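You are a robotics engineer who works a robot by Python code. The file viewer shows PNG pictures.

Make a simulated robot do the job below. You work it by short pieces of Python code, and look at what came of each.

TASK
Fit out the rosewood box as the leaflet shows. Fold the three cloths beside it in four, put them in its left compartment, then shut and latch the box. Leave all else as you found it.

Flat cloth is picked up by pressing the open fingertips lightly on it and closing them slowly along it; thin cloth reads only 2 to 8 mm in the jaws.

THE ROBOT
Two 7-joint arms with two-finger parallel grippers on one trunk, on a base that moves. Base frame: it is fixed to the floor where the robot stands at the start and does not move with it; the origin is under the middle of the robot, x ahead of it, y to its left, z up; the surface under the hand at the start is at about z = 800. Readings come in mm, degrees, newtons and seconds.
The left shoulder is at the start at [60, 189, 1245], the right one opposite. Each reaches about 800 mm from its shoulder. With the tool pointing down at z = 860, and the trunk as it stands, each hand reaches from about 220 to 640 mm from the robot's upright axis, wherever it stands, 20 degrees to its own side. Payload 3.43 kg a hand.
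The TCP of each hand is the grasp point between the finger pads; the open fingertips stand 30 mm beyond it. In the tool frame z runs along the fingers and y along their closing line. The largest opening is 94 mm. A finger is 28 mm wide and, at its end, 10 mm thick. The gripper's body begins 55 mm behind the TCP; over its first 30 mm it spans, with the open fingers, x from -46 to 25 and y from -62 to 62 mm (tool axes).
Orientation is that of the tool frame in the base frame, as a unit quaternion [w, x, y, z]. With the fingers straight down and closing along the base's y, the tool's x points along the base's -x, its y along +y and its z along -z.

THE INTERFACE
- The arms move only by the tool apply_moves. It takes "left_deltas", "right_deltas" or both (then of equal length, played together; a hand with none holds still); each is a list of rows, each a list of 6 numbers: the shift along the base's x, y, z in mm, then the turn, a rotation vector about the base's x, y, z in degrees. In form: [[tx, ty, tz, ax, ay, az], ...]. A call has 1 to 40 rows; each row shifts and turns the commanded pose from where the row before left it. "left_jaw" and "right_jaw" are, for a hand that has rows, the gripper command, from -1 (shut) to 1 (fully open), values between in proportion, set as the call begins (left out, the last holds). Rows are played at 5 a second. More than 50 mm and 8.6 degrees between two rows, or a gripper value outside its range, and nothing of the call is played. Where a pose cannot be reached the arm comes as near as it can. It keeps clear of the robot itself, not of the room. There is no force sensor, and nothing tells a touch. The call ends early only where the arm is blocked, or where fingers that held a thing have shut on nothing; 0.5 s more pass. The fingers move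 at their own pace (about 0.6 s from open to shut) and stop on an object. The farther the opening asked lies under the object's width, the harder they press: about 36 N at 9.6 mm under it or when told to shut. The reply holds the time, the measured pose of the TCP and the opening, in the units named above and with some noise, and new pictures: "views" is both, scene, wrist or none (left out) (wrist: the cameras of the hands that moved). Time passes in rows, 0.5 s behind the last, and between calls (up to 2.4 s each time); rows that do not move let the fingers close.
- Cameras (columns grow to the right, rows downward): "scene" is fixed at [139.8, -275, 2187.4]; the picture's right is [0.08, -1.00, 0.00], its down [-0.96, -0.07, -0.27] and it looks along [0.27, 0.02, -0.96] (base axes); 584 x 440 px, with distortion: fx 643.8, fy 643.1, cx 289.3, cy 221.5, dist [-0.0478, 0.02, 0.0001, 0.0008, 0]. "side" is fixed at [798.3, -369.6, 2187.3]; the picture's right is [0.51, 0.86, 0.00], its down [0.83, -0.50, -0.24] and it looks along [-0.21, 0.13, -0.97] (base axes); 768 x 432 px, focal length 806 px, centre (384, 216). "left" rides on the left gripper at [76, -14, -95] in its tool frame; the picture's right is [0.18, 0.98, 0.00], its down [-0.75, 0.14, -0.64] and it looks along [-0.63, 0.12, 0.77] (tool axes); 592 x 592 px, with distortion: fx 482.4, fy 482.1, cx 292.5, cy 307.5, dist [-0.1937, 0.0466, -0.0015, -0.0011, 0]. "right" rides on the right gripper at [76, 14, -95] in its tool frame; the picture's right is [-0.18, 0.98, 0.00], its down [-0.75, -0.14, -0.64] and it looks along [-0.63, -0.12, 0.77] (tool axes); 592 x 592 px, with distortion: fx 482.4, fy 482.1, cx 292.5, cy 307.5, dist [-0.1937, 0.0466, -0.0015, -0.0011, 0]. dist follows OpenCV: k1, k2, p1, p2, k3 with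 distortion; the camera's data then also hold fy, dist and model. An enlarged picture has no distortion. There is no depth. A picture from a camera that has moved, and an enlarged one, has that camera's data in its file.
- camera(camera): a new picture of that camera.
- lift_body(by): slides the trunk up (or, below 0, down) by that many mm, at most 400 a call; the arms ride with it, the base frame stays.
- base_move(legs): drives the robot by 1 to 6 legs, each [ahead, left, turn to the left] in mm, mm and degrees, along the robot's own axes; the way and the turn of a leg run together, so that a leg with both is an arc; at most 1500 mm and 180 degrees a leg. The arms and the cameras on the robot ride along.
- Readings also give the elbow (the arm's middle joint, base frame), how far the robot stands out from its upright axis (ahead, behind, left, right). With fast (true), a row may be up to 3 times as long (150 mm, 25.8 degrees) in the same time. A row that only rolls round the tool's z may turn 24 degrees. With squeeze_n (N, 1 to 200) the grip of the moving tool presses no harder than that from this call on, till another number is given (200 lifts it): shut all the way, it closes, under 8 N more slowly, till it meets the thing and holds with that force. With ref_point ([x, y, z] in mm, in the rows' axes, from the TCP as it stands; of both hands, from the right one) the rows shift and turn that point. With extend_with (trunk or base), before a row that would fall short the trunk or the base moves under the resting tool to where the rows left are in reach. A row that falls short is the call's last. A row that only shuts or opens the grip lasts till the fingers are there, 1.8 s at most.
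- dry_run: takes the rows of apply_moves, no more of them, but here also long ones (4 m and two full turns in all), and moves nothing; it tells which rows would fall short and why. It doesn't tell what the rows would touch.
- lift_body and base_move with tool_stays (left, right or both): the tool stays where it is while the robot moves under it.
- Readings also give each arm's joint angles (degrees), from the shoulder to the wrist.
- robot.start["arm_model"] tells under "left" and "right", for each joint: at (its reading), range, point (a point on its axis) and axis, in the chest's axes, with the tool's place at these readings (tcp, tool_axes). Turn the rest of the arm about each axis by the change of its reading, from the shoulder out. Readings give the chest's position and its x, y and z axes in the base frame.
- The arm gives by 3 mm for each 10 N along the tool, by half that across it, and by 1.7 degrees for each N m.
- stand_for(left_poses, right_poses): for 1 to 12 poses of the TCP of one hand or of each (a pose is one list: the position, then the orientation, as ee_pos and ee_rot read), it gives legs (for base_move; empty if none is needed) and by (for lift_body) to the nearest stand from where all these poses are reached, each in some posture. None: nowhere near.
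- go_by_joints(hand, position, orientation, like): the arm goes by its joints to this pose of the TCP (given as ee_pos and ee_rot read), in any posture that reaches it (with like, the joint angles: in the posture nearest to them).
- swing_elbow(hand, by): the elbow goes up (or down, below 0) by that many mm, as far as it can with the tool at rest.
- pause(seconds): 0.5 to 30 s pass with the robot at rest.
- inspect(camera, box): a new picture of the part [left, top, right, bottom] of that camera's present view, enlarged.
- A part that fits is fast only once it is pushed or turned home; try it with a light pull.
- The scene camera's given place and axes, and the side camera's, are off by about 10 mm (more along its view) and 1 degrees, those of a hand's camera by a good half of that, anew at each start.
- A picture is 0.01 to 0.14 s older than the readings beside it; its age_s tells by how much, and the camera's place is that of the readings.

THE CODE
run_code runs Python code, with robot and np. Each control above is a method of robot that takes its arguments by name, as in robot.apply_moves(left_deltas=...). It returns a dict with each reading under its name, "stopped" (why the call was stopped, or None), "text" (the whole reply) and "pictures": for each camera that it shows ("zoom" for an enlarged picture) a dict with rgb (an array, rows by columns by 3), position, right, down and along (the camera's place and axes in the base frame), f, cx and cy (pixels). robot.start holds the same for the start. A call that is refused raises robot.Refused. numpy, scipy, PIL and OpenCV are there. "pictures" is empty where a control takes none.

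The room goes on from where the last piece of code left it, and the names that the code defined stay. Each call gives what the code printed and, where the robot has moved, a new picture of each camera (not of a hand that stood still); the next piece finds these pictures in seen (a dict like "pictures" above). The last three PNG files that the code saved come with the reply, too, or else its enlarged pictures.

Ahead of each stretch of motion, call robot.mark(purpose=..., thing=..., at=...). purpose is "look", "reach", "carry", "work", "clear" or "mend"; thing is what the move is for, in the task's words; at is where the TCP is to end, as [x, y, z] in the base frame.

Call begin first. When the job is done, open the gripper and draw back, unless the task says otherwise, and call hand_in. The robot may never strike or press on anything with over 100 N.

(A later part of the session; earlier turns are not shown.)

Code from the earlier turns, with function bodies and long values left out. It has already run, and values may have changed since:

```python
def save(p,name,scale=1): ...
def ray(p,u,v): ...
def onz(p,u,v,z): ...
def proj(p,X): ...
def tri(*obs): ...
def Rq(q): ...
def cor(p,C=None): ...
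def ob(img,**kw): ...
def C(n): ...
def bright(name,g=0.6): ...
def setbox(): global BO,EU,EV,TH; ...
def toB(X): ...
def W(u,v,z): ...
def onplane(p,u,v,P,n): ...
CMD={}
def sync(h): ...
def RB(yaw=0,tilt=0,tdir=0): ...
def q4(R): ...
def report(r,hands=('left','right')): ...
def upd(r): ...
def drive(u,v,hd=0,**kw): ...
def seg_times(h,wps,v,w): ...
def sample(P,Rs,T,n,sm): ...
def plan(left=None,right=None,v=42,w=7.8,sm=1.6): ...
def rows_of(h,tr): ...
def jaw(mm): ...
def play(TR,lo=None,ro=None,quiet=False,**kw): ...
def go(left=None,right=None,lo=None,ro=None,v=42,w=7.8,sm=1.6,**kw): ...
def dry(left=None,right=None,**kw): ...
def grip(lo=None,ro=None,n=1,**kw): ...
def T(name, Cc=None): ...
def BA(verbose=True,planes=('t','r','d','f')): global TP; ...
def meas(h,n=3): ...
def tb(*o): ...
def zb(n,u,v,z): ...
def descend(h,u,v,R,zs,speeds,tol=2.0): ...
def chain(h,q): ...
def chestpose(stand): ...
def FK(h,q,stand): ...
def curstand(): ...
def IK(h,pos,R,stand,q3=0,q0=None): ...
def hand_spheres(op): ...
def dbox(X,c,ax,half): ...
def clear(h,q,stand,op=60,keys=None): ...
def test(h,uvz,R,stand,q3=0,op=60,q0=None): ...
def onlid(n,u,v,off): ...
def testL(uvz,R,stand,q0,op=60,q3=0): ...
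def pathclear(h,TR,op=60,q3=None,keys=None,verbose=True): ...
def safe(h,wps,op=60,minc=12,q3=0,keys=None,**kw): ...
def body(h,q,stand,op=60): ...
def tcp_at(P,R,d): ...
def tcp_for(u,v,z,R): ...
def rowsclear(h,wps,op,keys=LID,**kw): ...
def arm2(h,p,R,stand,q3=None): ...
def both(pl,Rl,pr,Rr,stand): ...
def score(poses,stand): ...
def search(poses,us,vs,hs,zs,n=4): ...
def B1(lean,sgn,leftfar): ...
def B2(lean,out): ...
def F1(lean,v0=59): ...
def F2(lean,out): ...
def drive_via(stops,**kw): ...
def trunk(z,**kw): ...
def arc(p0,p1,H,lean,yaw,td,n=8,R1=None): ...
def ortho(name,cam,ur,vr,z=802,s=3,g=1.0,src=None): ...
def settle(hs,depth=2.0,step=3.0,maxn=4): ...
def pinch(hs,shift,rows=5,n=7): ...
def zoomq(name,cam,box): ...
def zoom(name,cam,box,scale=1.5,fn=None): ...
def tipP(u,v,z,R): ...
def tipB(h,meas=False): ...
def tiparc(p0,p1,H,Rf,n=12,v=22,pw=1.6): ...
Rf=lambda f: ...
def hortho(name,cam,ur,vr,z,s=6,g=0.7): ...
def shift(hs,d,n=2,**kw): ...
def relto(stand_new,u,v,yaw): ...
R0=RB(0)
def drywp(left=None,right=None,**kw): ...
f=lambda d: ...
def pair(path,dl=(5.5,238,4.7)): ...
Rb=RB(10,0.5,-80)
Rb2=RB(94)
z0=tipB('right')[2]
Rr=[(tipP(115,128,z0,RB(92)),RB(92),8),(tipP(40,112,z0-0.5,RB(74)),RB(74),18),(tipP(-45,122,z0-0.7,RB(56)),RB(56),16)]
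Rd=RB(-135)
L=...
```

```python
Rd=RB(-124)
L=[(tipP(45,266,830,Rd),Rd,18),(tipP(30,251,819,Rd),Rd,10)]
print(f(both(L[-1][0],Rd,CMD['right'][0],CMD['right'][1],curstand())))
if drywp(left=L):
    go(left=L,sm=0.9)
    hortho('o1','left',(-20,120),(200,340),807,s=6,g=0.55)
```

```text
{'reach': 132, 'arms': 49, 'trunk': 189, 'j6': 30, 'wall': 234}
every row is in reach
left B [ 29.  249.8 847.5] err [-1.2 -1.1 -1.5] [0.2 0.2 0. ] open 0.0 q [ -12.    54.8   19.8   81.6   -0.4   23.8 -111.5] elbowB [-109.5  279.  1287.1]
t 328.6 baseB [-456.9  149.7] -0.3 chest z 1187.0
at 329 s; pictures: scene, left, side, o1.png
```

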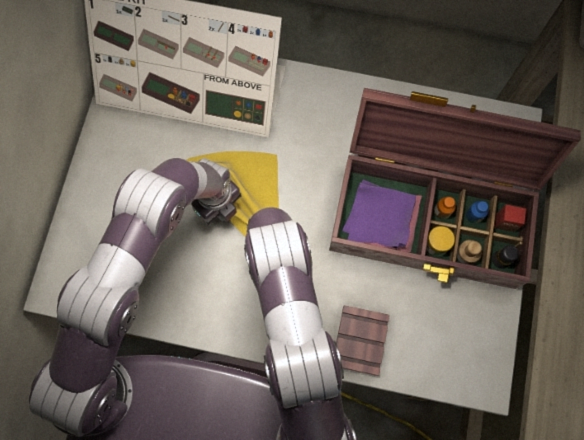

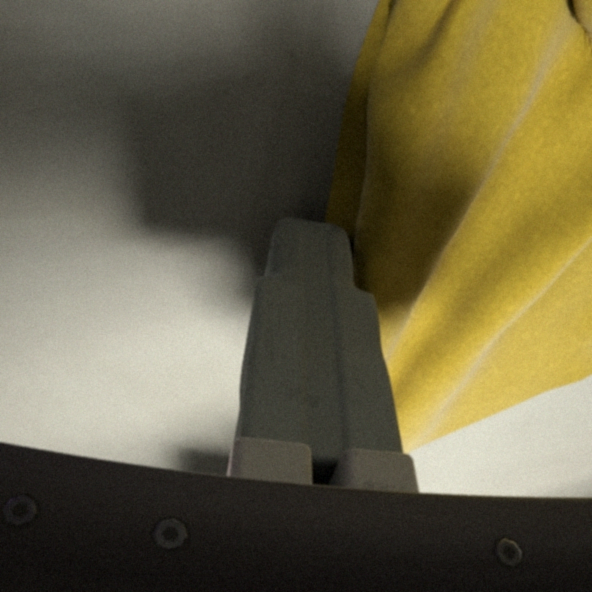

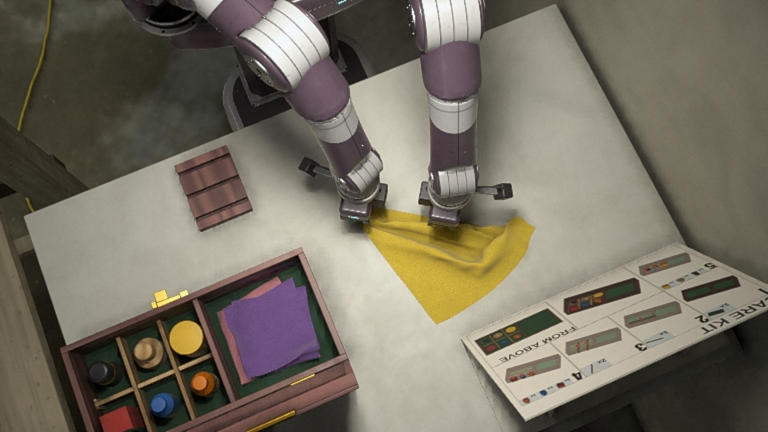

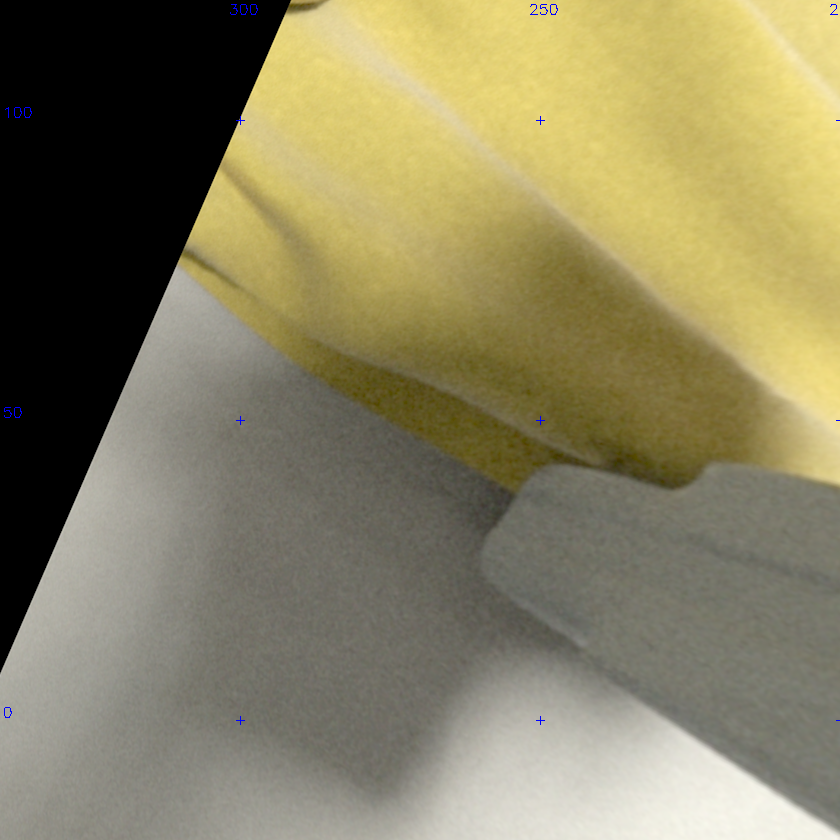

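```python
Rd=RB(-119)
go(left=[(tipP(38.5,256,812,Rd),Rd,7),(tipP(38.5,256,803,Rd),Rd,4)],sm=0.6)
settle(['left'],depth=3.0)
z0=tipB('left')[2]; c=np.array([-43,121.5]); r=156.5; a0=np.degrees(np.arctan2(81.5,134.5))
L=[]
for a,s in ((a0-4,6),(a0-16,14),(a0-28,16),(a0-38,14),(-14,8)):
    R=RB(-119+(a0-a)); p=c+r*np.array([np.sin(np.radians(a)),np.cos(np.radians(a))])
    L.append((tipP(p[0],p[1],z0-1.0*(a0-a)/45,R),R,s))
robot.mark(purpose='work',thing='yellow cloth',at=[float(x) for x in L[-1][0]])
go(left=L,sm=0.8)
ortho('o1','side',(-140,260),(60,460),s=2.5,z=804)
ortho('o2','scene',(-140,260),(60,460),s=2.5,z=804)
```

```text
left B [ 37.4 255.3 835.6] err [-1.2 -0.6  2.6] [-0.3  0.1 -0.1] open 0.0 q [ -10.8   58.    19.2   78.5    0.7   24.3 -108.6] elbowB [-104.   283.7 1272.8]
t 329.7 baseB [-456.9  149.7] -0.3 chest z 1187.3
{'left': (835.6, np.float64(2.6))}
left B [-79.5 272.8 834.6] err [ 1.3 -0.8  2.6] [-0.1 -0.4 -0.1] open 0.0 q [-11.9  44.   31.2 102.1  -1.    2.2 -60.7] elbowB [-128.1  283.6 1309. ]
t 332.4 baseB [-456.9  149.7] -0.3 chest z 1187.2
at 332 s; pictures: scene, left, side, o1.png, o2.png
```

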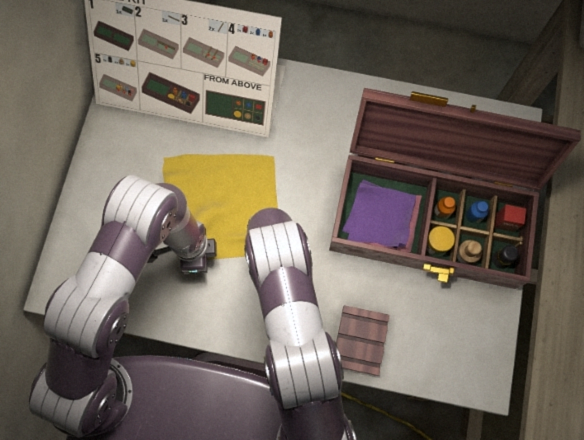

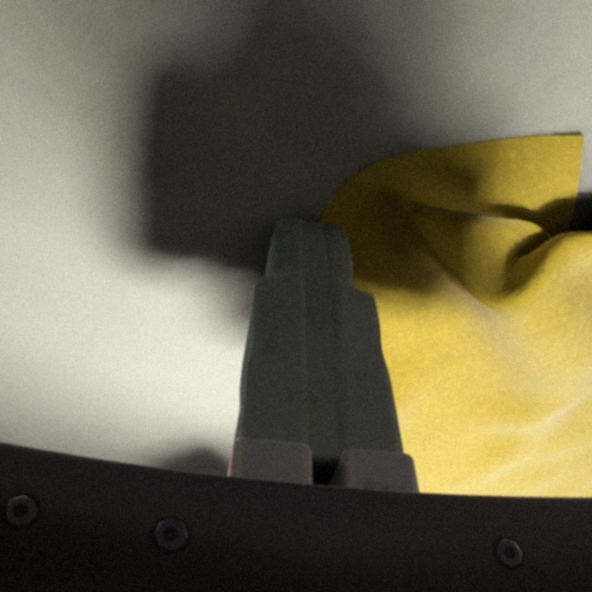

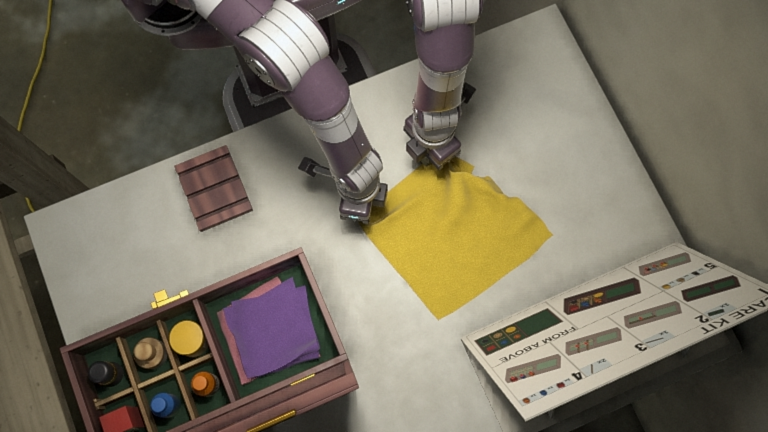

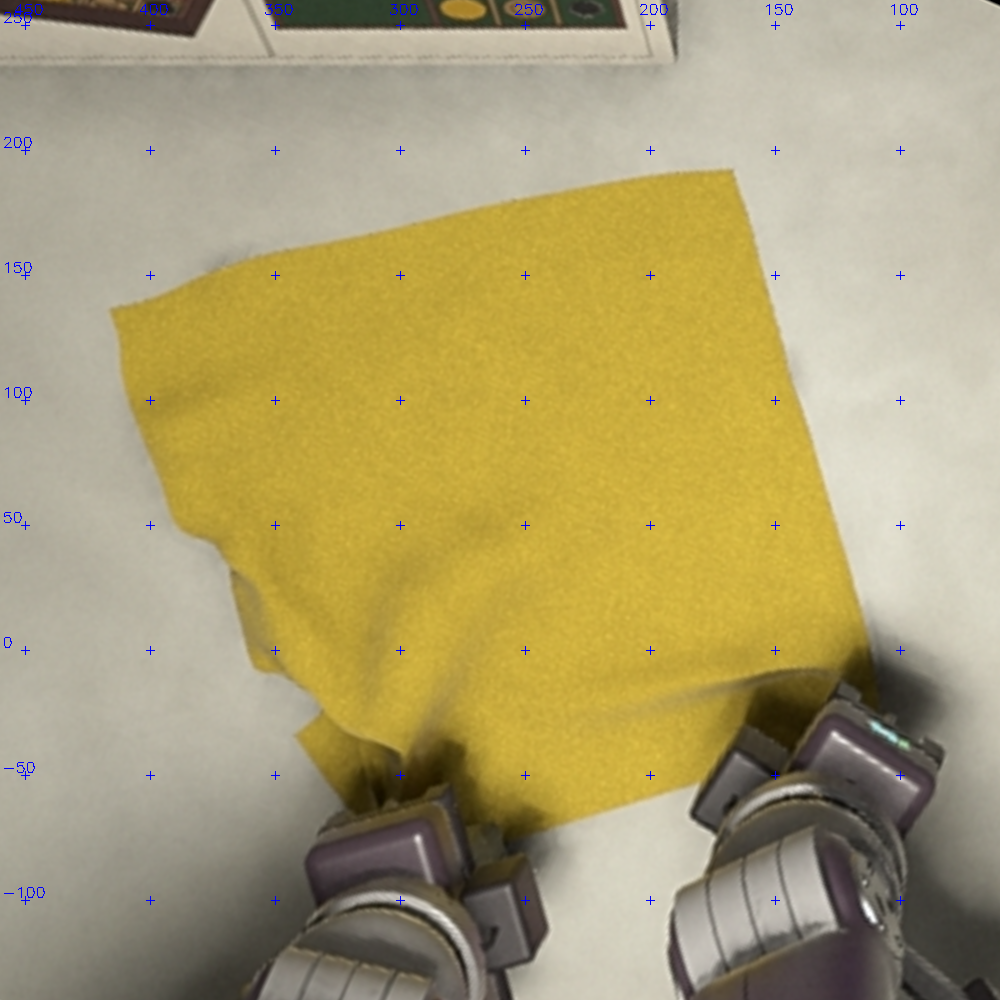

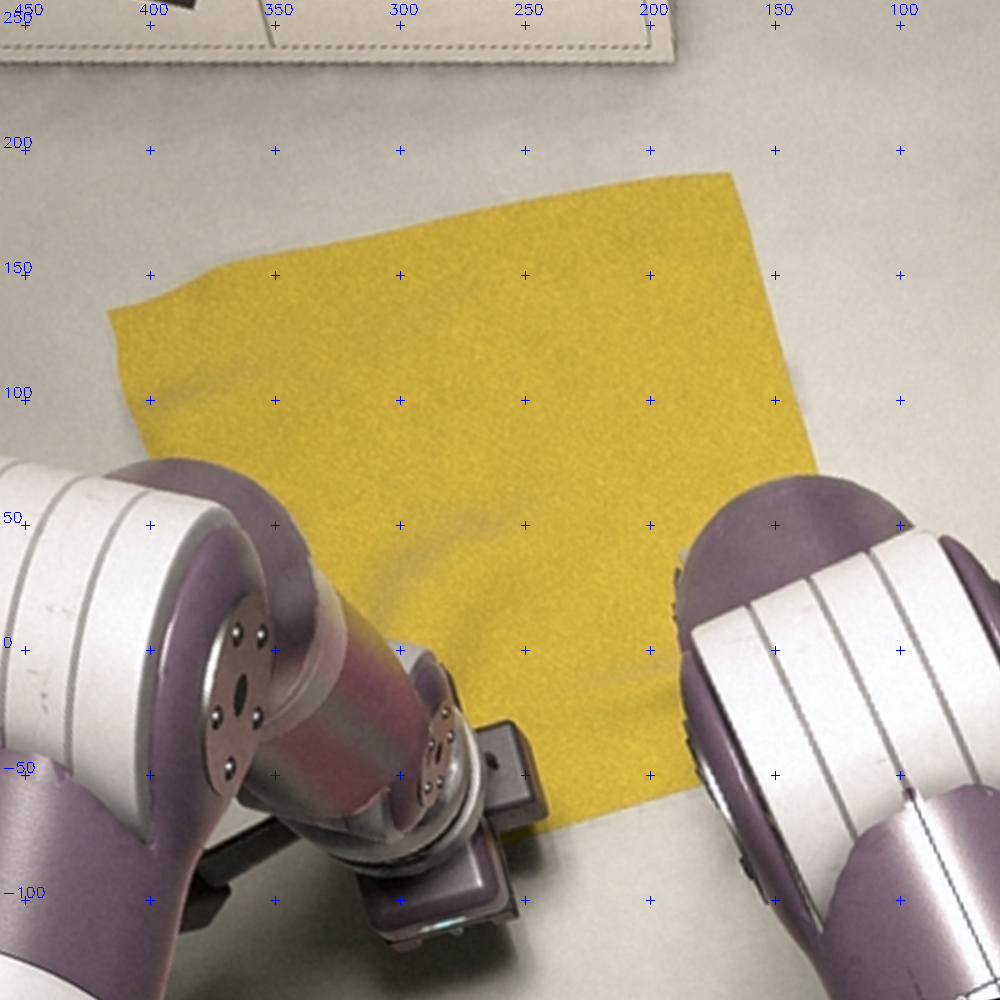

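```python
hortho('o1','left',(-110,20),(250,380),806,s=6,g=0.55)
```

```text
at 332 s; pictures: o1.png
```

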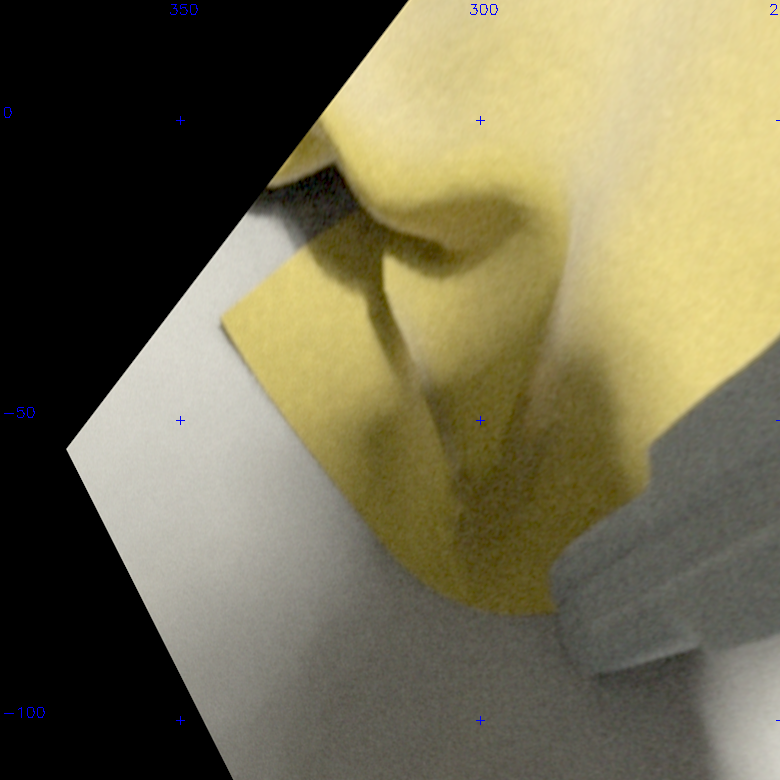

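```python
Rd=RB(-143); Rc0=CMD['left'][1]
robot.mark(purpose='reach',thing='yellow cloth',at=[float(x) for x in tipP(-42.5,330.5,805,Rd)])
L=[(tipP(-81,274,820,Rc0),Rc0,14),(tipP(-62,305,834,RB(-108)),RB(-108),16),(tipP(-42,331,822,Rd),Rd,12),(tipP(-42,331,810,Rd),Rd,8),(tipP(-42,331,802,Rd),Rd,4)]
if drywp(left=L):
    go(left=L,sm=0.8)
    settle(['left'],depth=3.0)
    z0=tipB('left')[2]
    L=[(tipP(-47,334,z0,RB(-136)),RB(-136),5),(tipP(-72,340,z0,RB(-108)),RB(-108),10),(tipP(-108,334,z0-0.3,RB(-74)),RB(-74),10)]
    robot.mark(purpose='work',thing='yellow cloth',at=[float(x) for x in L[-1][0]])
    go(left=L,sm=0.8)
    ortho('o1','side',(-160,240),(60,460),s=2.5,z=803)
```

```text
every row is in reach
left B [-42.6 330.5 834.7] err [-0.7 -0.5  2.7] [-0.2 -0.1  0.2] open 0.0 q [  -1.3   47.9   26.3   97.9    1.7    7.7 -143.1] elbowB [-114.9  332.7 1303.9]
t 335.6 baseB [-456.9  149.7] -0.3 chest z 1187.4
{'left': (834.7, np.float64(2.7))}
left B [-107.3  334.   834.1] err [ 0.7 -0.1  2.4] [-0.1 -0.3  0.3] open 0.0 q [ -1.1  32.6  49.   97.7  19.4   0.3 -91.9] elbowB [-147.5  334.4 1310.1]
t 338.2 baseB [-456.9  149.7] -0.3 chest z 1187.2
at 338 s; pictures: scene, left, side, o1.png
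```

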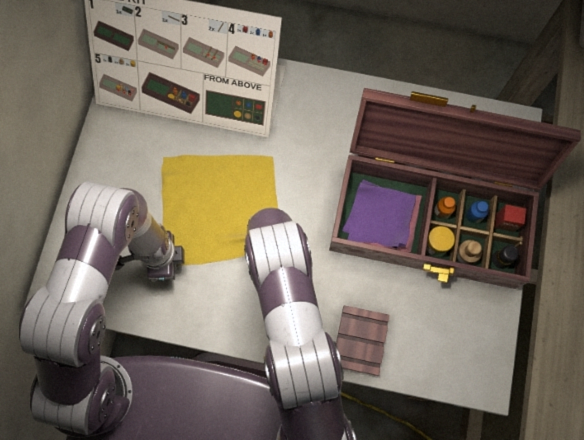

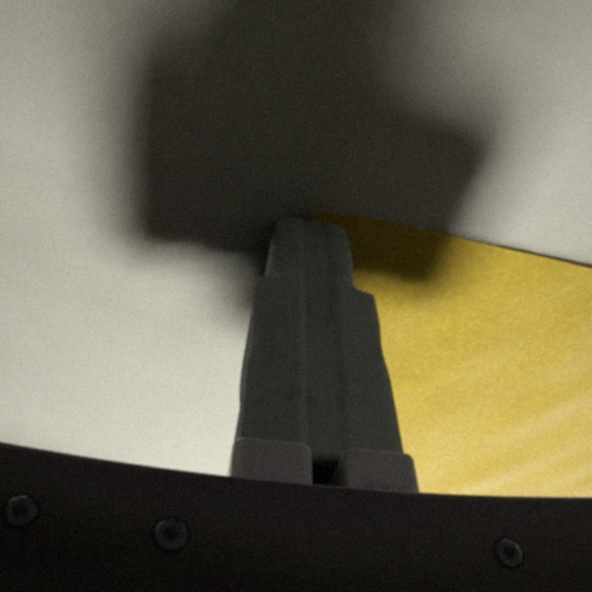

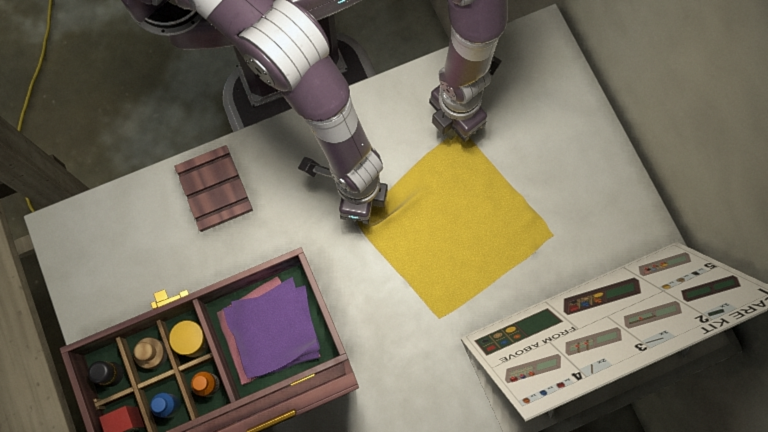

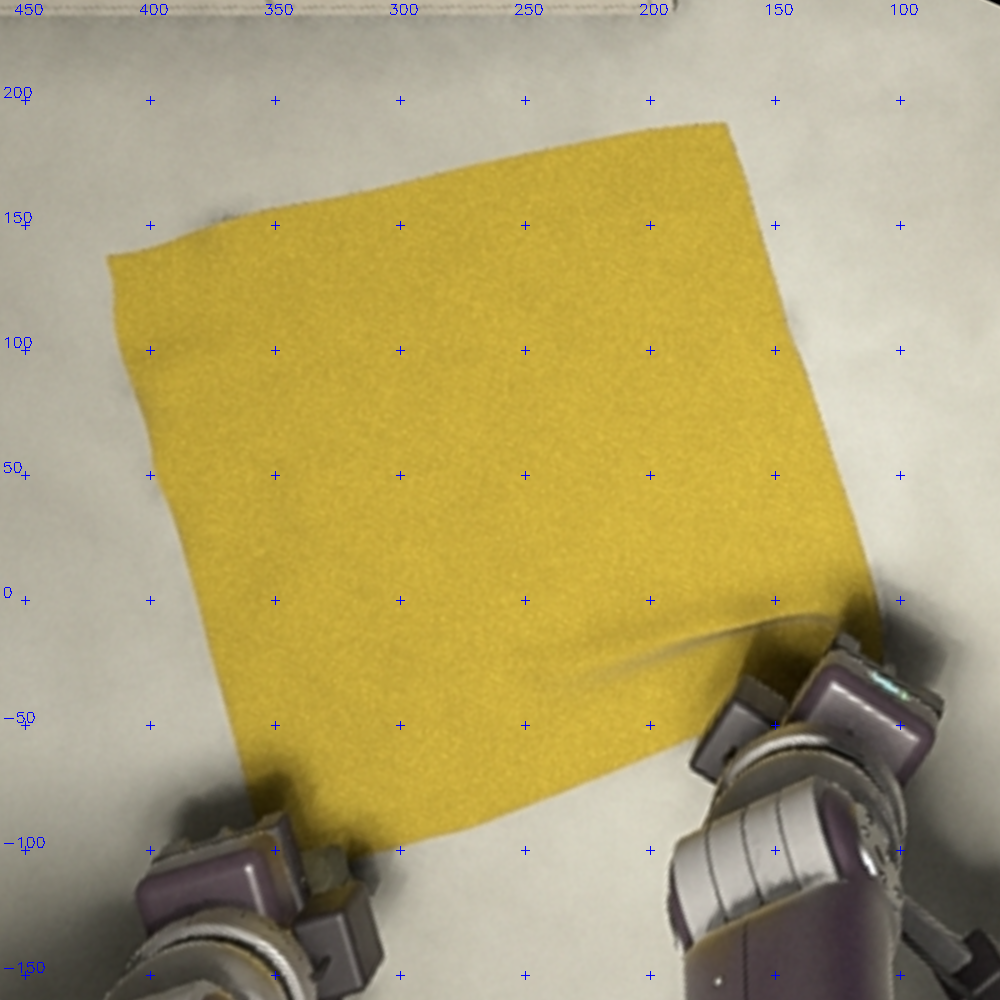

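```python
RLy=RB(-77); RRy=RB(103)
zr=tipB('right')[2]+1.5
go(right=[(tipP(-52,118,zr,RB(102)),RB(102),3)],sm=0.5,quiet=True)
robot.mark(purpose='reach',thing='yellow cloth',at=[float(x) for x in tipP(16,364,806,RLy)])
go(left=[(tipP(-108,334,818,RB(-74)),RB(-74),12)],right=[(tipP(-52,118,814,RB(102)),RB(102),12)],sm=0.5,quiet=True)
L=[(tipP(-60,346,850,RLy),RLy,28),(tipP(15,362,858,RLy),RLy,22)]
Rr=[(tipP(-5,130,846,RRy),RRy,28),(tipP(62,148,854,RRy),RRy,22)]
if drywp(left=L,right=Rr):
    go(left=L,right=Rr,lo=42,ro=42,sm=1.1)
    ortho('o1','side',(-160,240),(60,460),s=2,z=803)
    hortho('o2','left',(-160,240),(60,460),806,s=2,g=0.7)
    hortho('o3','right',(-160,240),(60,460),800,s=2,g=0.7)
```

```text
every row is in reach
left B [ 14.  362.4 886.1] err [-0.9  0.5 -1.9] [-0.2 -0.   0.1] open 41.6 q [  3.3  55.4   1.3 103.5   0.2  19.6 -80. ] elbowB [-112.9  355.3 1336.2]
right B [ 61.2 147.5 884.3] err [-0.8 -0.4  0.3] [-0.   0.2  0. ] open 41.4 q [-22.2  55.4  21.7  63.7  -0.1  39.1 -80.9] elbowB [-124.6   73.  1279. ]
t 342.9 baseB [-456.9  149.7] -0.3 chest z 1186.9
at 343 s; pictures: scene, right, left, side, o1.png, o2.png, o3.png
```

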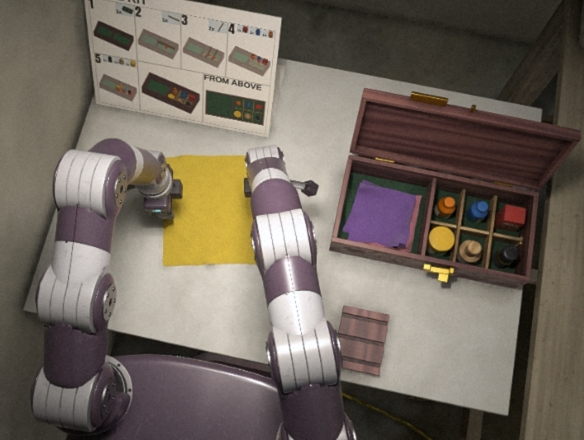

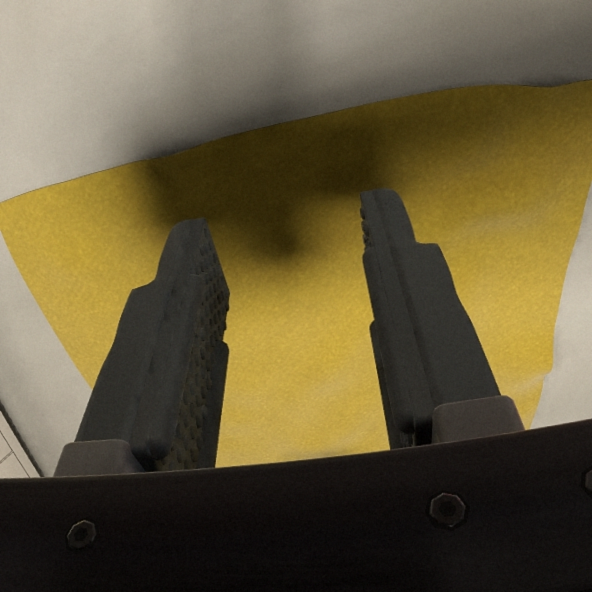

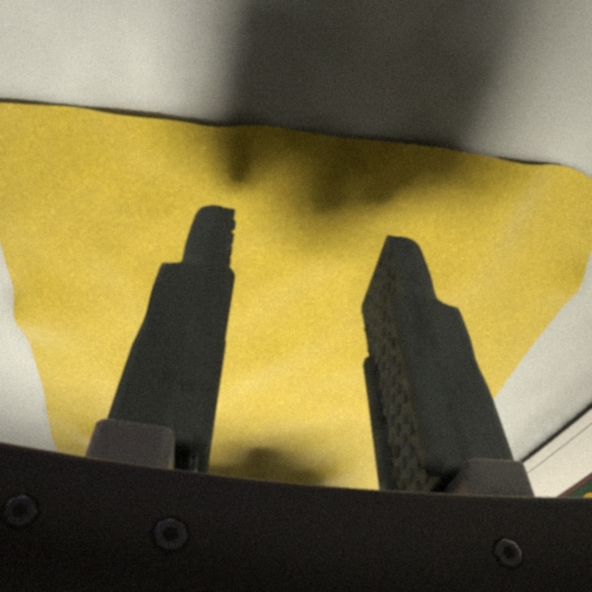

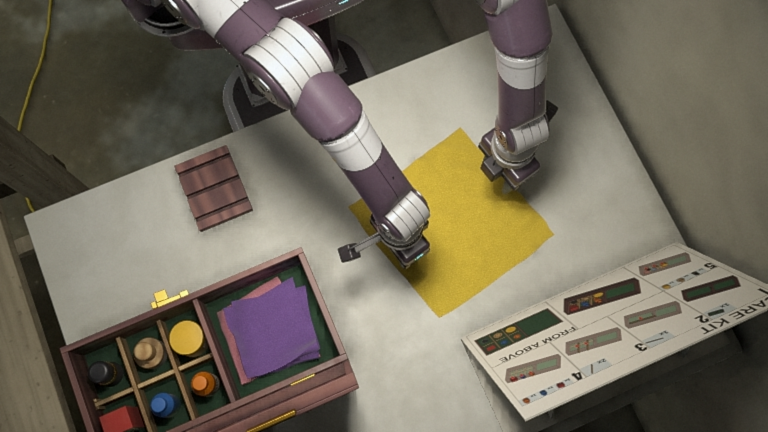

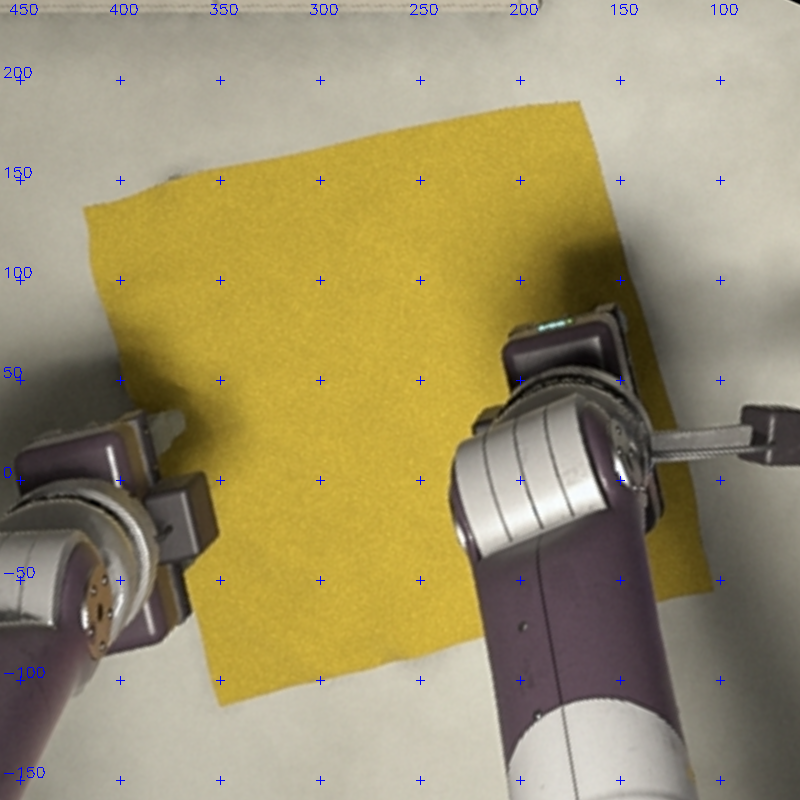

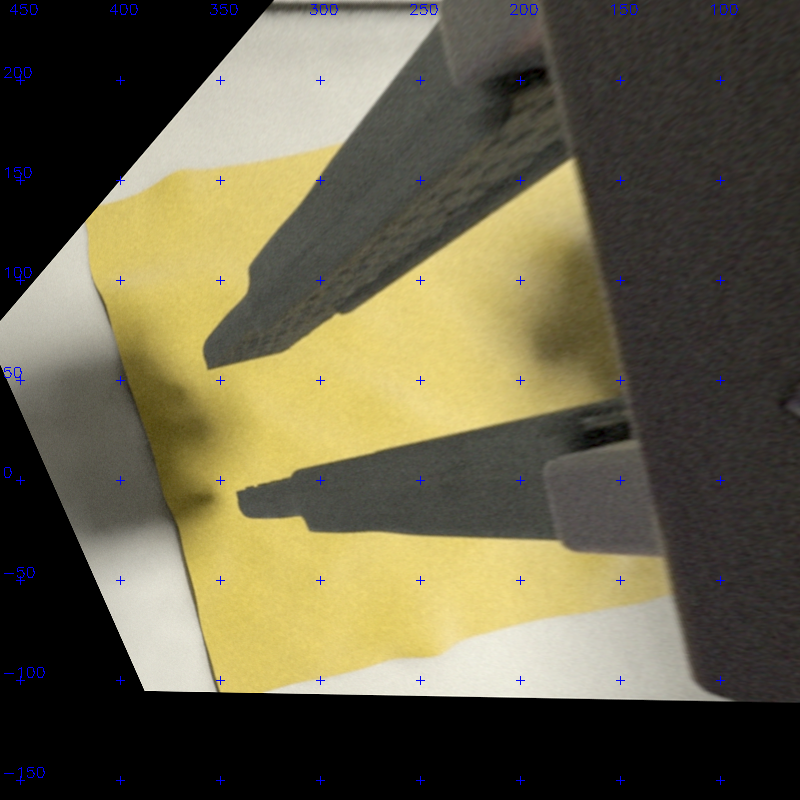

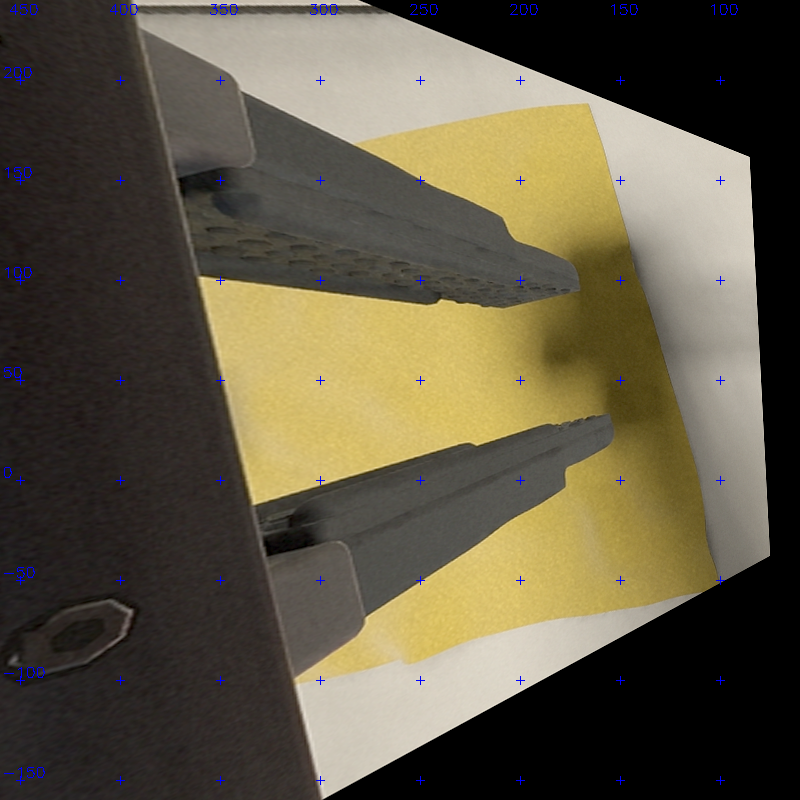

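```python
print(tipB('left'),tipB('right'))
ortho('y0','side',(-270,280),(-60,560),s=1.6,z=801)
```

```text
[ 15. 362. 858.] [ 62. 148. 854.]
at 343 s; pictures: y0.png
```

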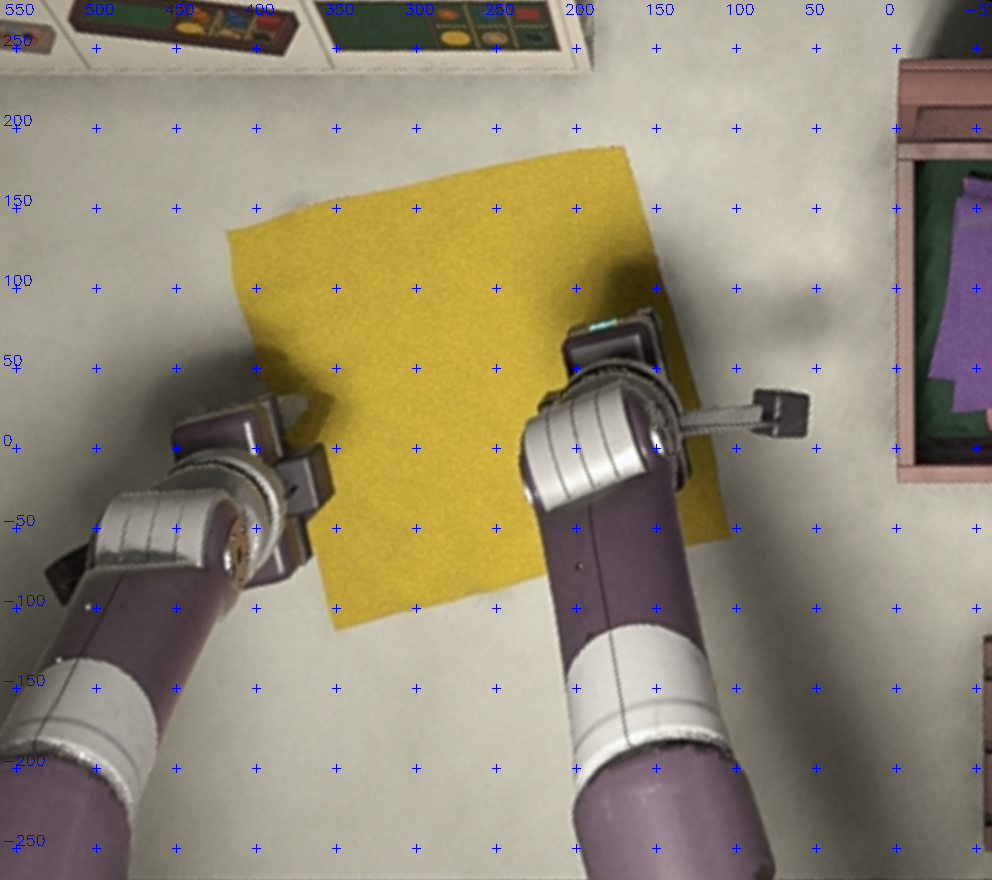

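```python
robot.mark(purpose='reach',thing='yellow cloth',at=[float(x) for x in tipP(62,149.5,799,RRy)])
go(left=[(tipP(16.5,362,815,RLy),RLy,20),(tipP(16.5,362,803,RLy),RLy,6)],right=[(tipP(62,149.5,809,RRy),RRy,20),(tipP(62,149.5,796.6,RRy),RRy,6)],sm=1.0)
settle(['left','right'],depth=2.6)
pinch(['left','right'],{'left':0*EV,'right':0*EV},rows=7)
grip(lo=0,ro=0,n=3,squeeze_n=25)
print(tipB('left',True),tipB('right',True))
```

```text
left B [ 15.5 361.7 835.8] err [-1.  -0.2  2.8] [0.  0.  0.3] open 41.6 q [  3.2  63.2   3.   97.5   0.   16.2 -79.7] elbowB [ -94.9  355.7 1291.2]
right B [ 61.2 148.5 829.2] err [-0.9 -0.8  2.6] [-0. -0.  0.] open 41.4 q [-22.4  64.6  21.4  57.6  -0.1  36.3 -80.7] elbowB [-114.9   77.2 1232. ]
t 344.4 baseB [-456.9  149.7] -0.3 chest z 1187.3
{'left': (835.8, np.float64(2.8)), 'right': (829.2, np.float64(2.6))}
left B [ 15.5 361.8 835.7] err [-1.  -0.1  2.7] [-0.2 -0.   0.3] open 2.5 q [  3.2  63.2   3.1  97.4   0.2  16.3 -79.9] elbowB [ -94.9  355.7 1291.2]
right B [ 61.9 148.8 829.1] err [-0.2 -0.6  2.5] [-0.2 -0.  -0. ] open 2.3 q [-22.4  64.8  21.2  57.4  -0.2  36.5 -80.6] elbowB [-113.8   77.3 1231.1]
t 348.8 baseB [-456.9  149.7] -0.3 chest z 1186.9
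left B [ 15.6 361.7 835.7] err [-0.9 -0.2  2.7] [0.1 0.1 0.4] open 2.3 q [  3.1  63.2   3.1  97.3  -0.1  16.4 -79.5] elbowB [ -94.9  355.7 1291.2]
right B [ 61.8 148.9 829.1] err [-0.2 -0.5  2.5] [-0.2 -0.  -0. ] open 2.1 q [-22.4  64.8  21.2  57.4  -0.3  36.5 -80.5] elbowB [-115.    77.3 1231. ]
t 349.5 baseB [-456.9  149.7] -0.3 chest z 1186.9
[ 15.6 361.7 805.7] [ 61.9 148.8 799.1]
at 350 s; pictures: scene, right, left, side
```

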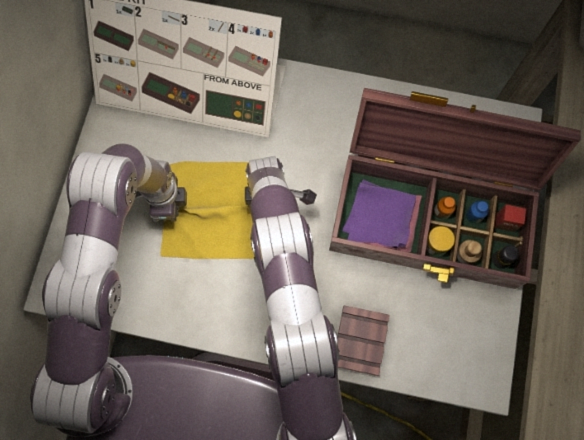

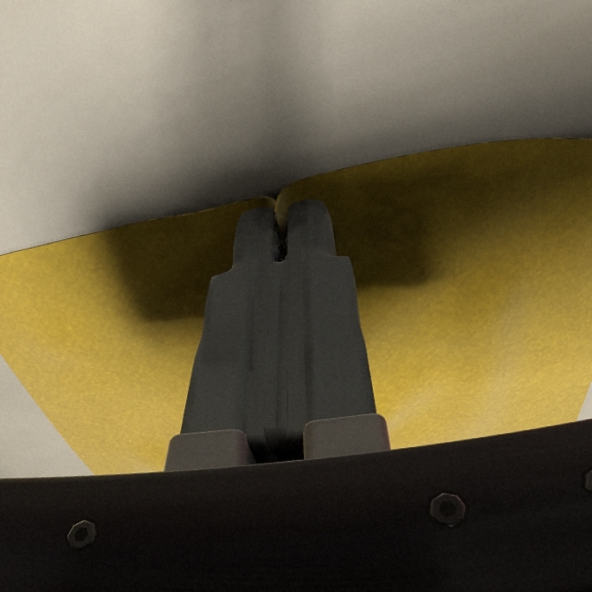

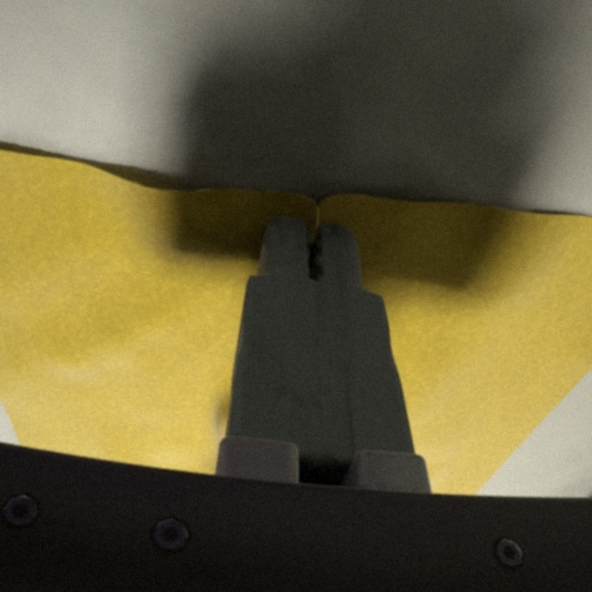

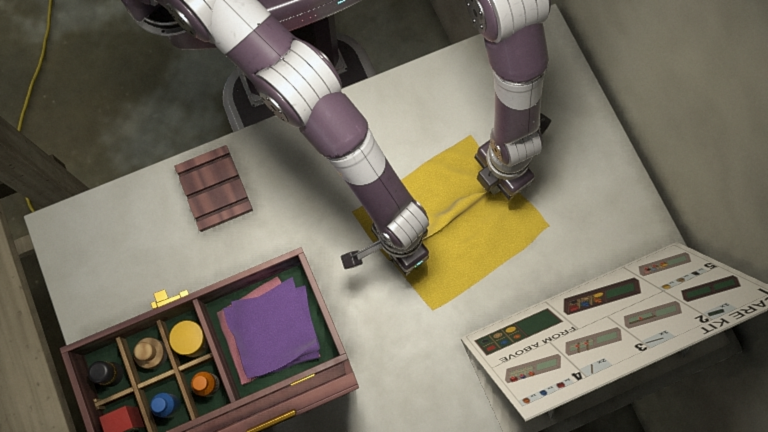

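```python
def pr(ul,vl,ur,vr,z,a,s):
    Rl=RB(-90+a);Rr=RB(90+a)
    return (tipP(ul,vl,z+5.5,Rl),Rl,s),(tipP(ur,vr,z,Rr),Rr,s)
P=[pr(18,361.5,62.5,149,822,12.5,10),pr(25,360,66,147,865,11,20),pr(68,351.5,85,135,925,4.5,22),pr(100,343.5,100,126,948,0,18)]
L=[p[0] for p in P];Rr_=[p[1] for p in P]
P2=[pr(62,341.5,62,124,925,0,18),pr(17,341.5,17,124,900,0,22),pr(-58,341.5,-58,124,851,0,22),pr(-113,341.5,-113,124,823,0,16)]
L2=[p[0] for p in P2];R2_=[p[1] for p in P2]
ok=drywp(left=L+L2,right=Rr_+R2_); print(ok)
if ok:
    robot.mark(purpose='work',thing='yellow cloth',at=[float(x) for x in Rr_[-1][0]])
    go(left=L,right=Rr_)
```

```text
every row is in reach
True
left B [ 99.2 342.8 982.1] err [-0.9 -0.6 -1.4] [-0.  -0.2  0.3] open 2.3 q [  0.4  55.7  -6.5  85.3  -0.1  45.2 -89.9] elbowB [-121.1  340.8 1353.9]
right B [ 99.7 124.9 978.4] err [-0.5 -1.1  0.4] [-0.1 -0.1 -0. ] open 2.1 q [-18.4  50.6  15.5  61.   -0.1  52.6 -71.7] elbowB [-128.4   50.2 1321.1]
t 352.4 baseB [-456.9  149.7] -0.3 chest z 1187.1
at 353 s; pictures: scene, right, left, side
```

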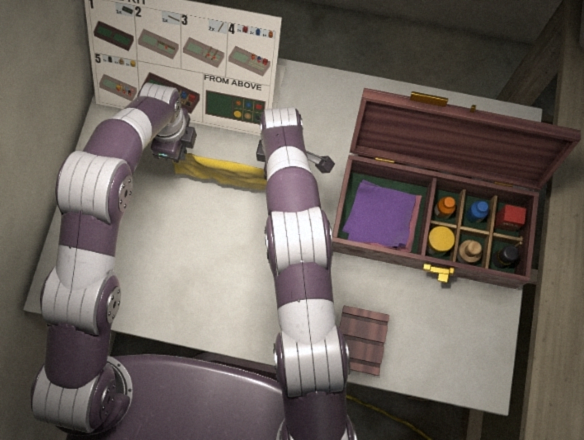

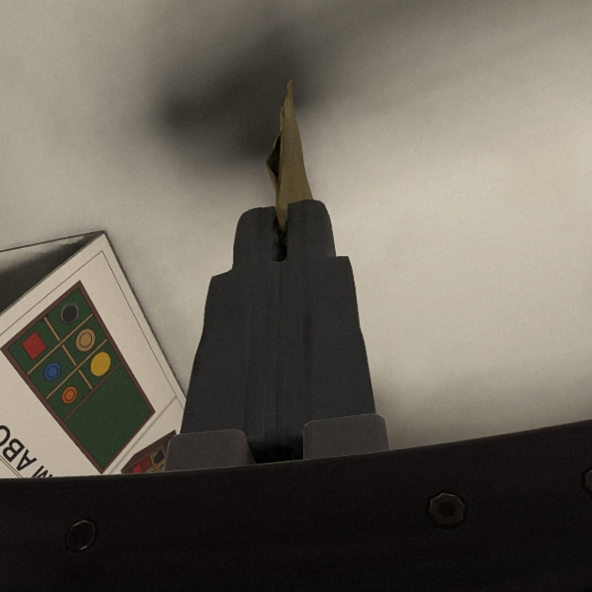

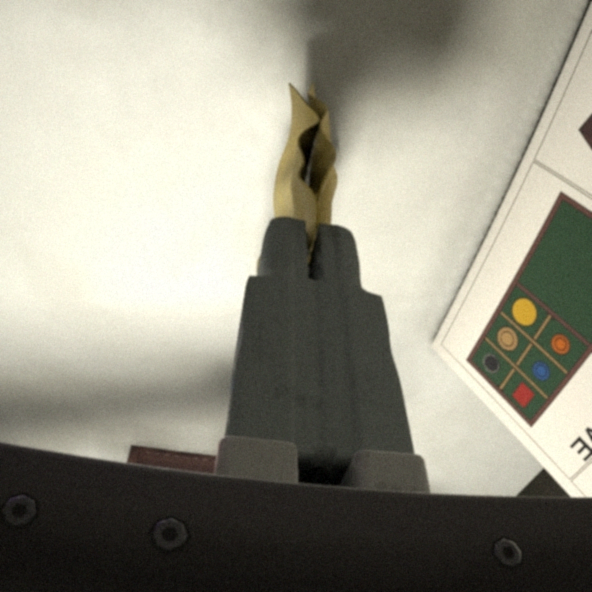

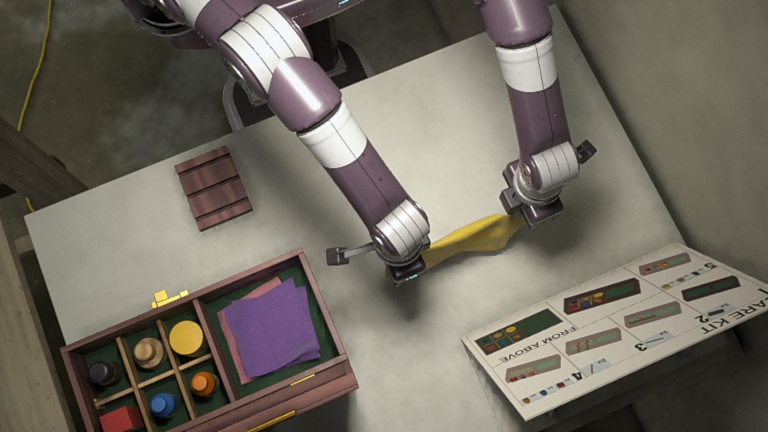

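```python
robot.mark(purpose='work',thing='yellow cloth',at=[float(x) for x in R2_[-1][0]])
go(left=L2,right=R2_)
ortho('y1','side',(-270,200),(-20,480),s=1.8,z=801)
```

```text
left B [-113.9  341.1  856.8] err [-0.9 -0.3 -1.7] [-0.1 -0.1 -0. ] open 2.3 q [  0.3  46.1  18.  121.8  -0.3  -6.2 -89.9] elbowB [-122.9  340.7 1335. ]
right B [-113.8  122.6  853.3] err [-1.  -1.3  0.3] [-0.  -0.2 -0. ] open 2.1 q [-29.8  33.7  42.9  95.3  -0.9   7.8 -59.5] elbowB [-178.9   86.8 1322. ]
t 356.9 baseB [-456.9  149.7] -0.3 chest z 1187.1
at 357 s; pictures: scene, right, left, side, y1.png
```

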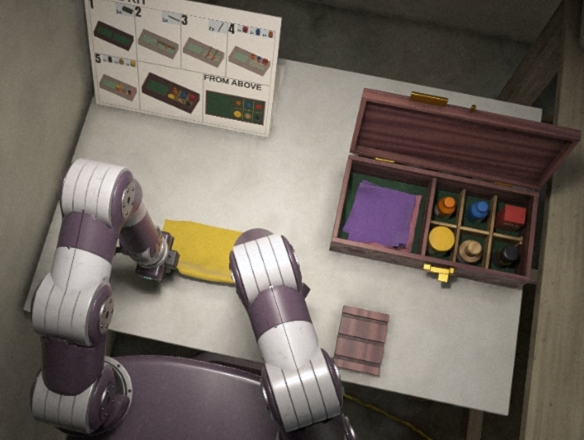

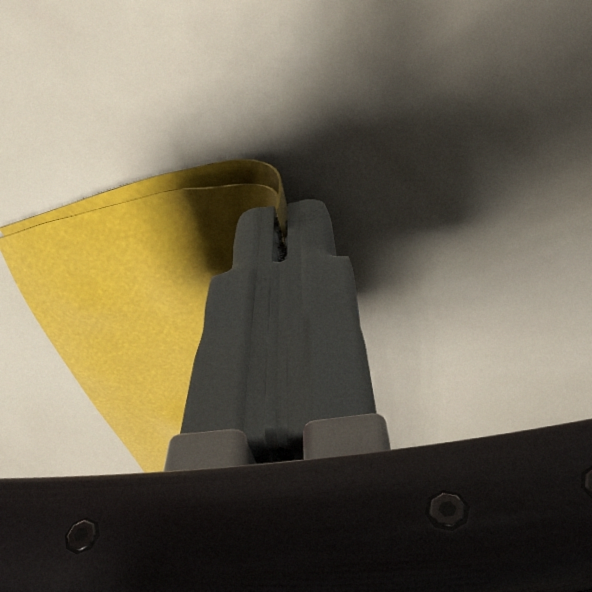

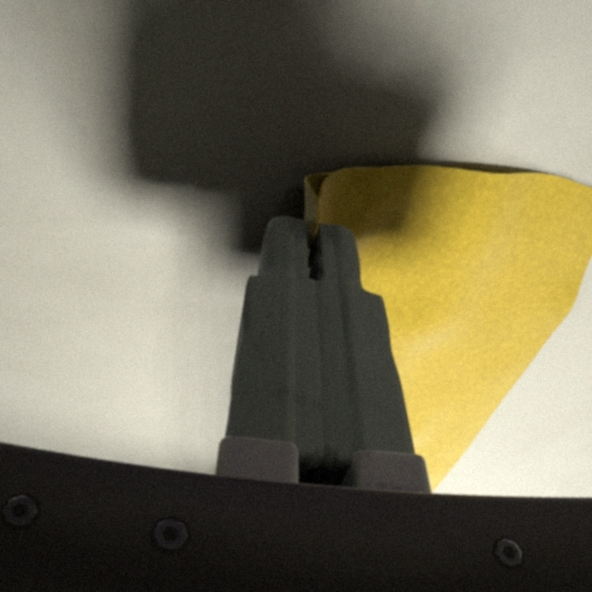

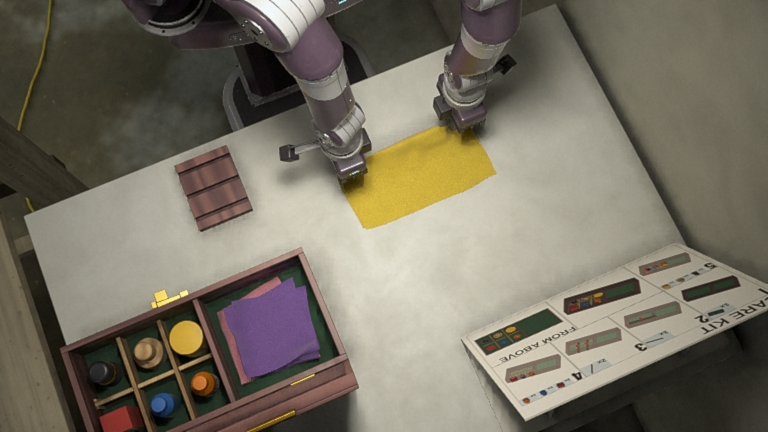

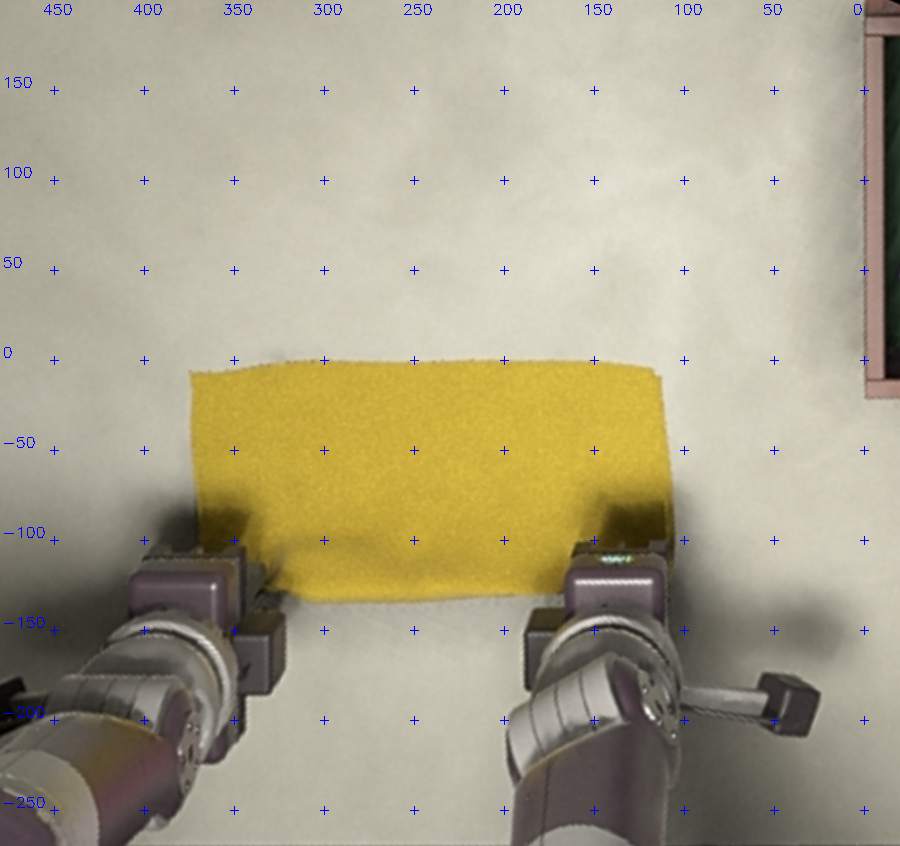

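```python
RL=RB(-90);RR=RB(90)
L=[(tipP(-116,341.5,832,RL),RL,1.8),(tipP(-120,345,880,RL),RL,30),(tipP(-90,450,935,RB(-70)),RB(-70),40)]
Rr_=[(tipP(-116,124,826,RR),RR,1.8),(tipP(-120,126,876,RB(80)),RB(80),30),(tipP(-67,238,862,R0),R0,40)]
ok=drywp(left=L,right=Rr_); print(ok)
if ok:
    robot.mark(purpose='clear',thing='yellow cloth',at=[float(x) for x in Rr_[-1][0]])
    go(left=L,right=Rr_,lo=44,ro=58)
    ortho('y2','side',(-200,100),(50,430),s=2.4,z=801)
    hortho('y3','right',(-180,60),(80,400),801,s=3)
```

```text
every row is in reach
True
left B [-91.  450.1 962.8] err [-1.   0.2 -2.2] [-0.3  0.2  0.2] open 44.4 q [ 20.1  33.5   6.  124.8   0.7  15.9 -90.4] elbowB [-192.6  413.9 1419.9]
right B [-67.4 237.8 892.1] err [-0.4 -0.1  0.1] [-0.5  0.   0.1] open 58.0 q [-40.3  42.1  30.5  79.   -0.6  28.5  40.6] elbowB [-191.6  135.4 1319.9]
t 361.6 baseB [-456.9  149.7] -0.3 chest z 1186.9
at 362 s; pictures: scene, right, left, side, y2.png, y3.png
```

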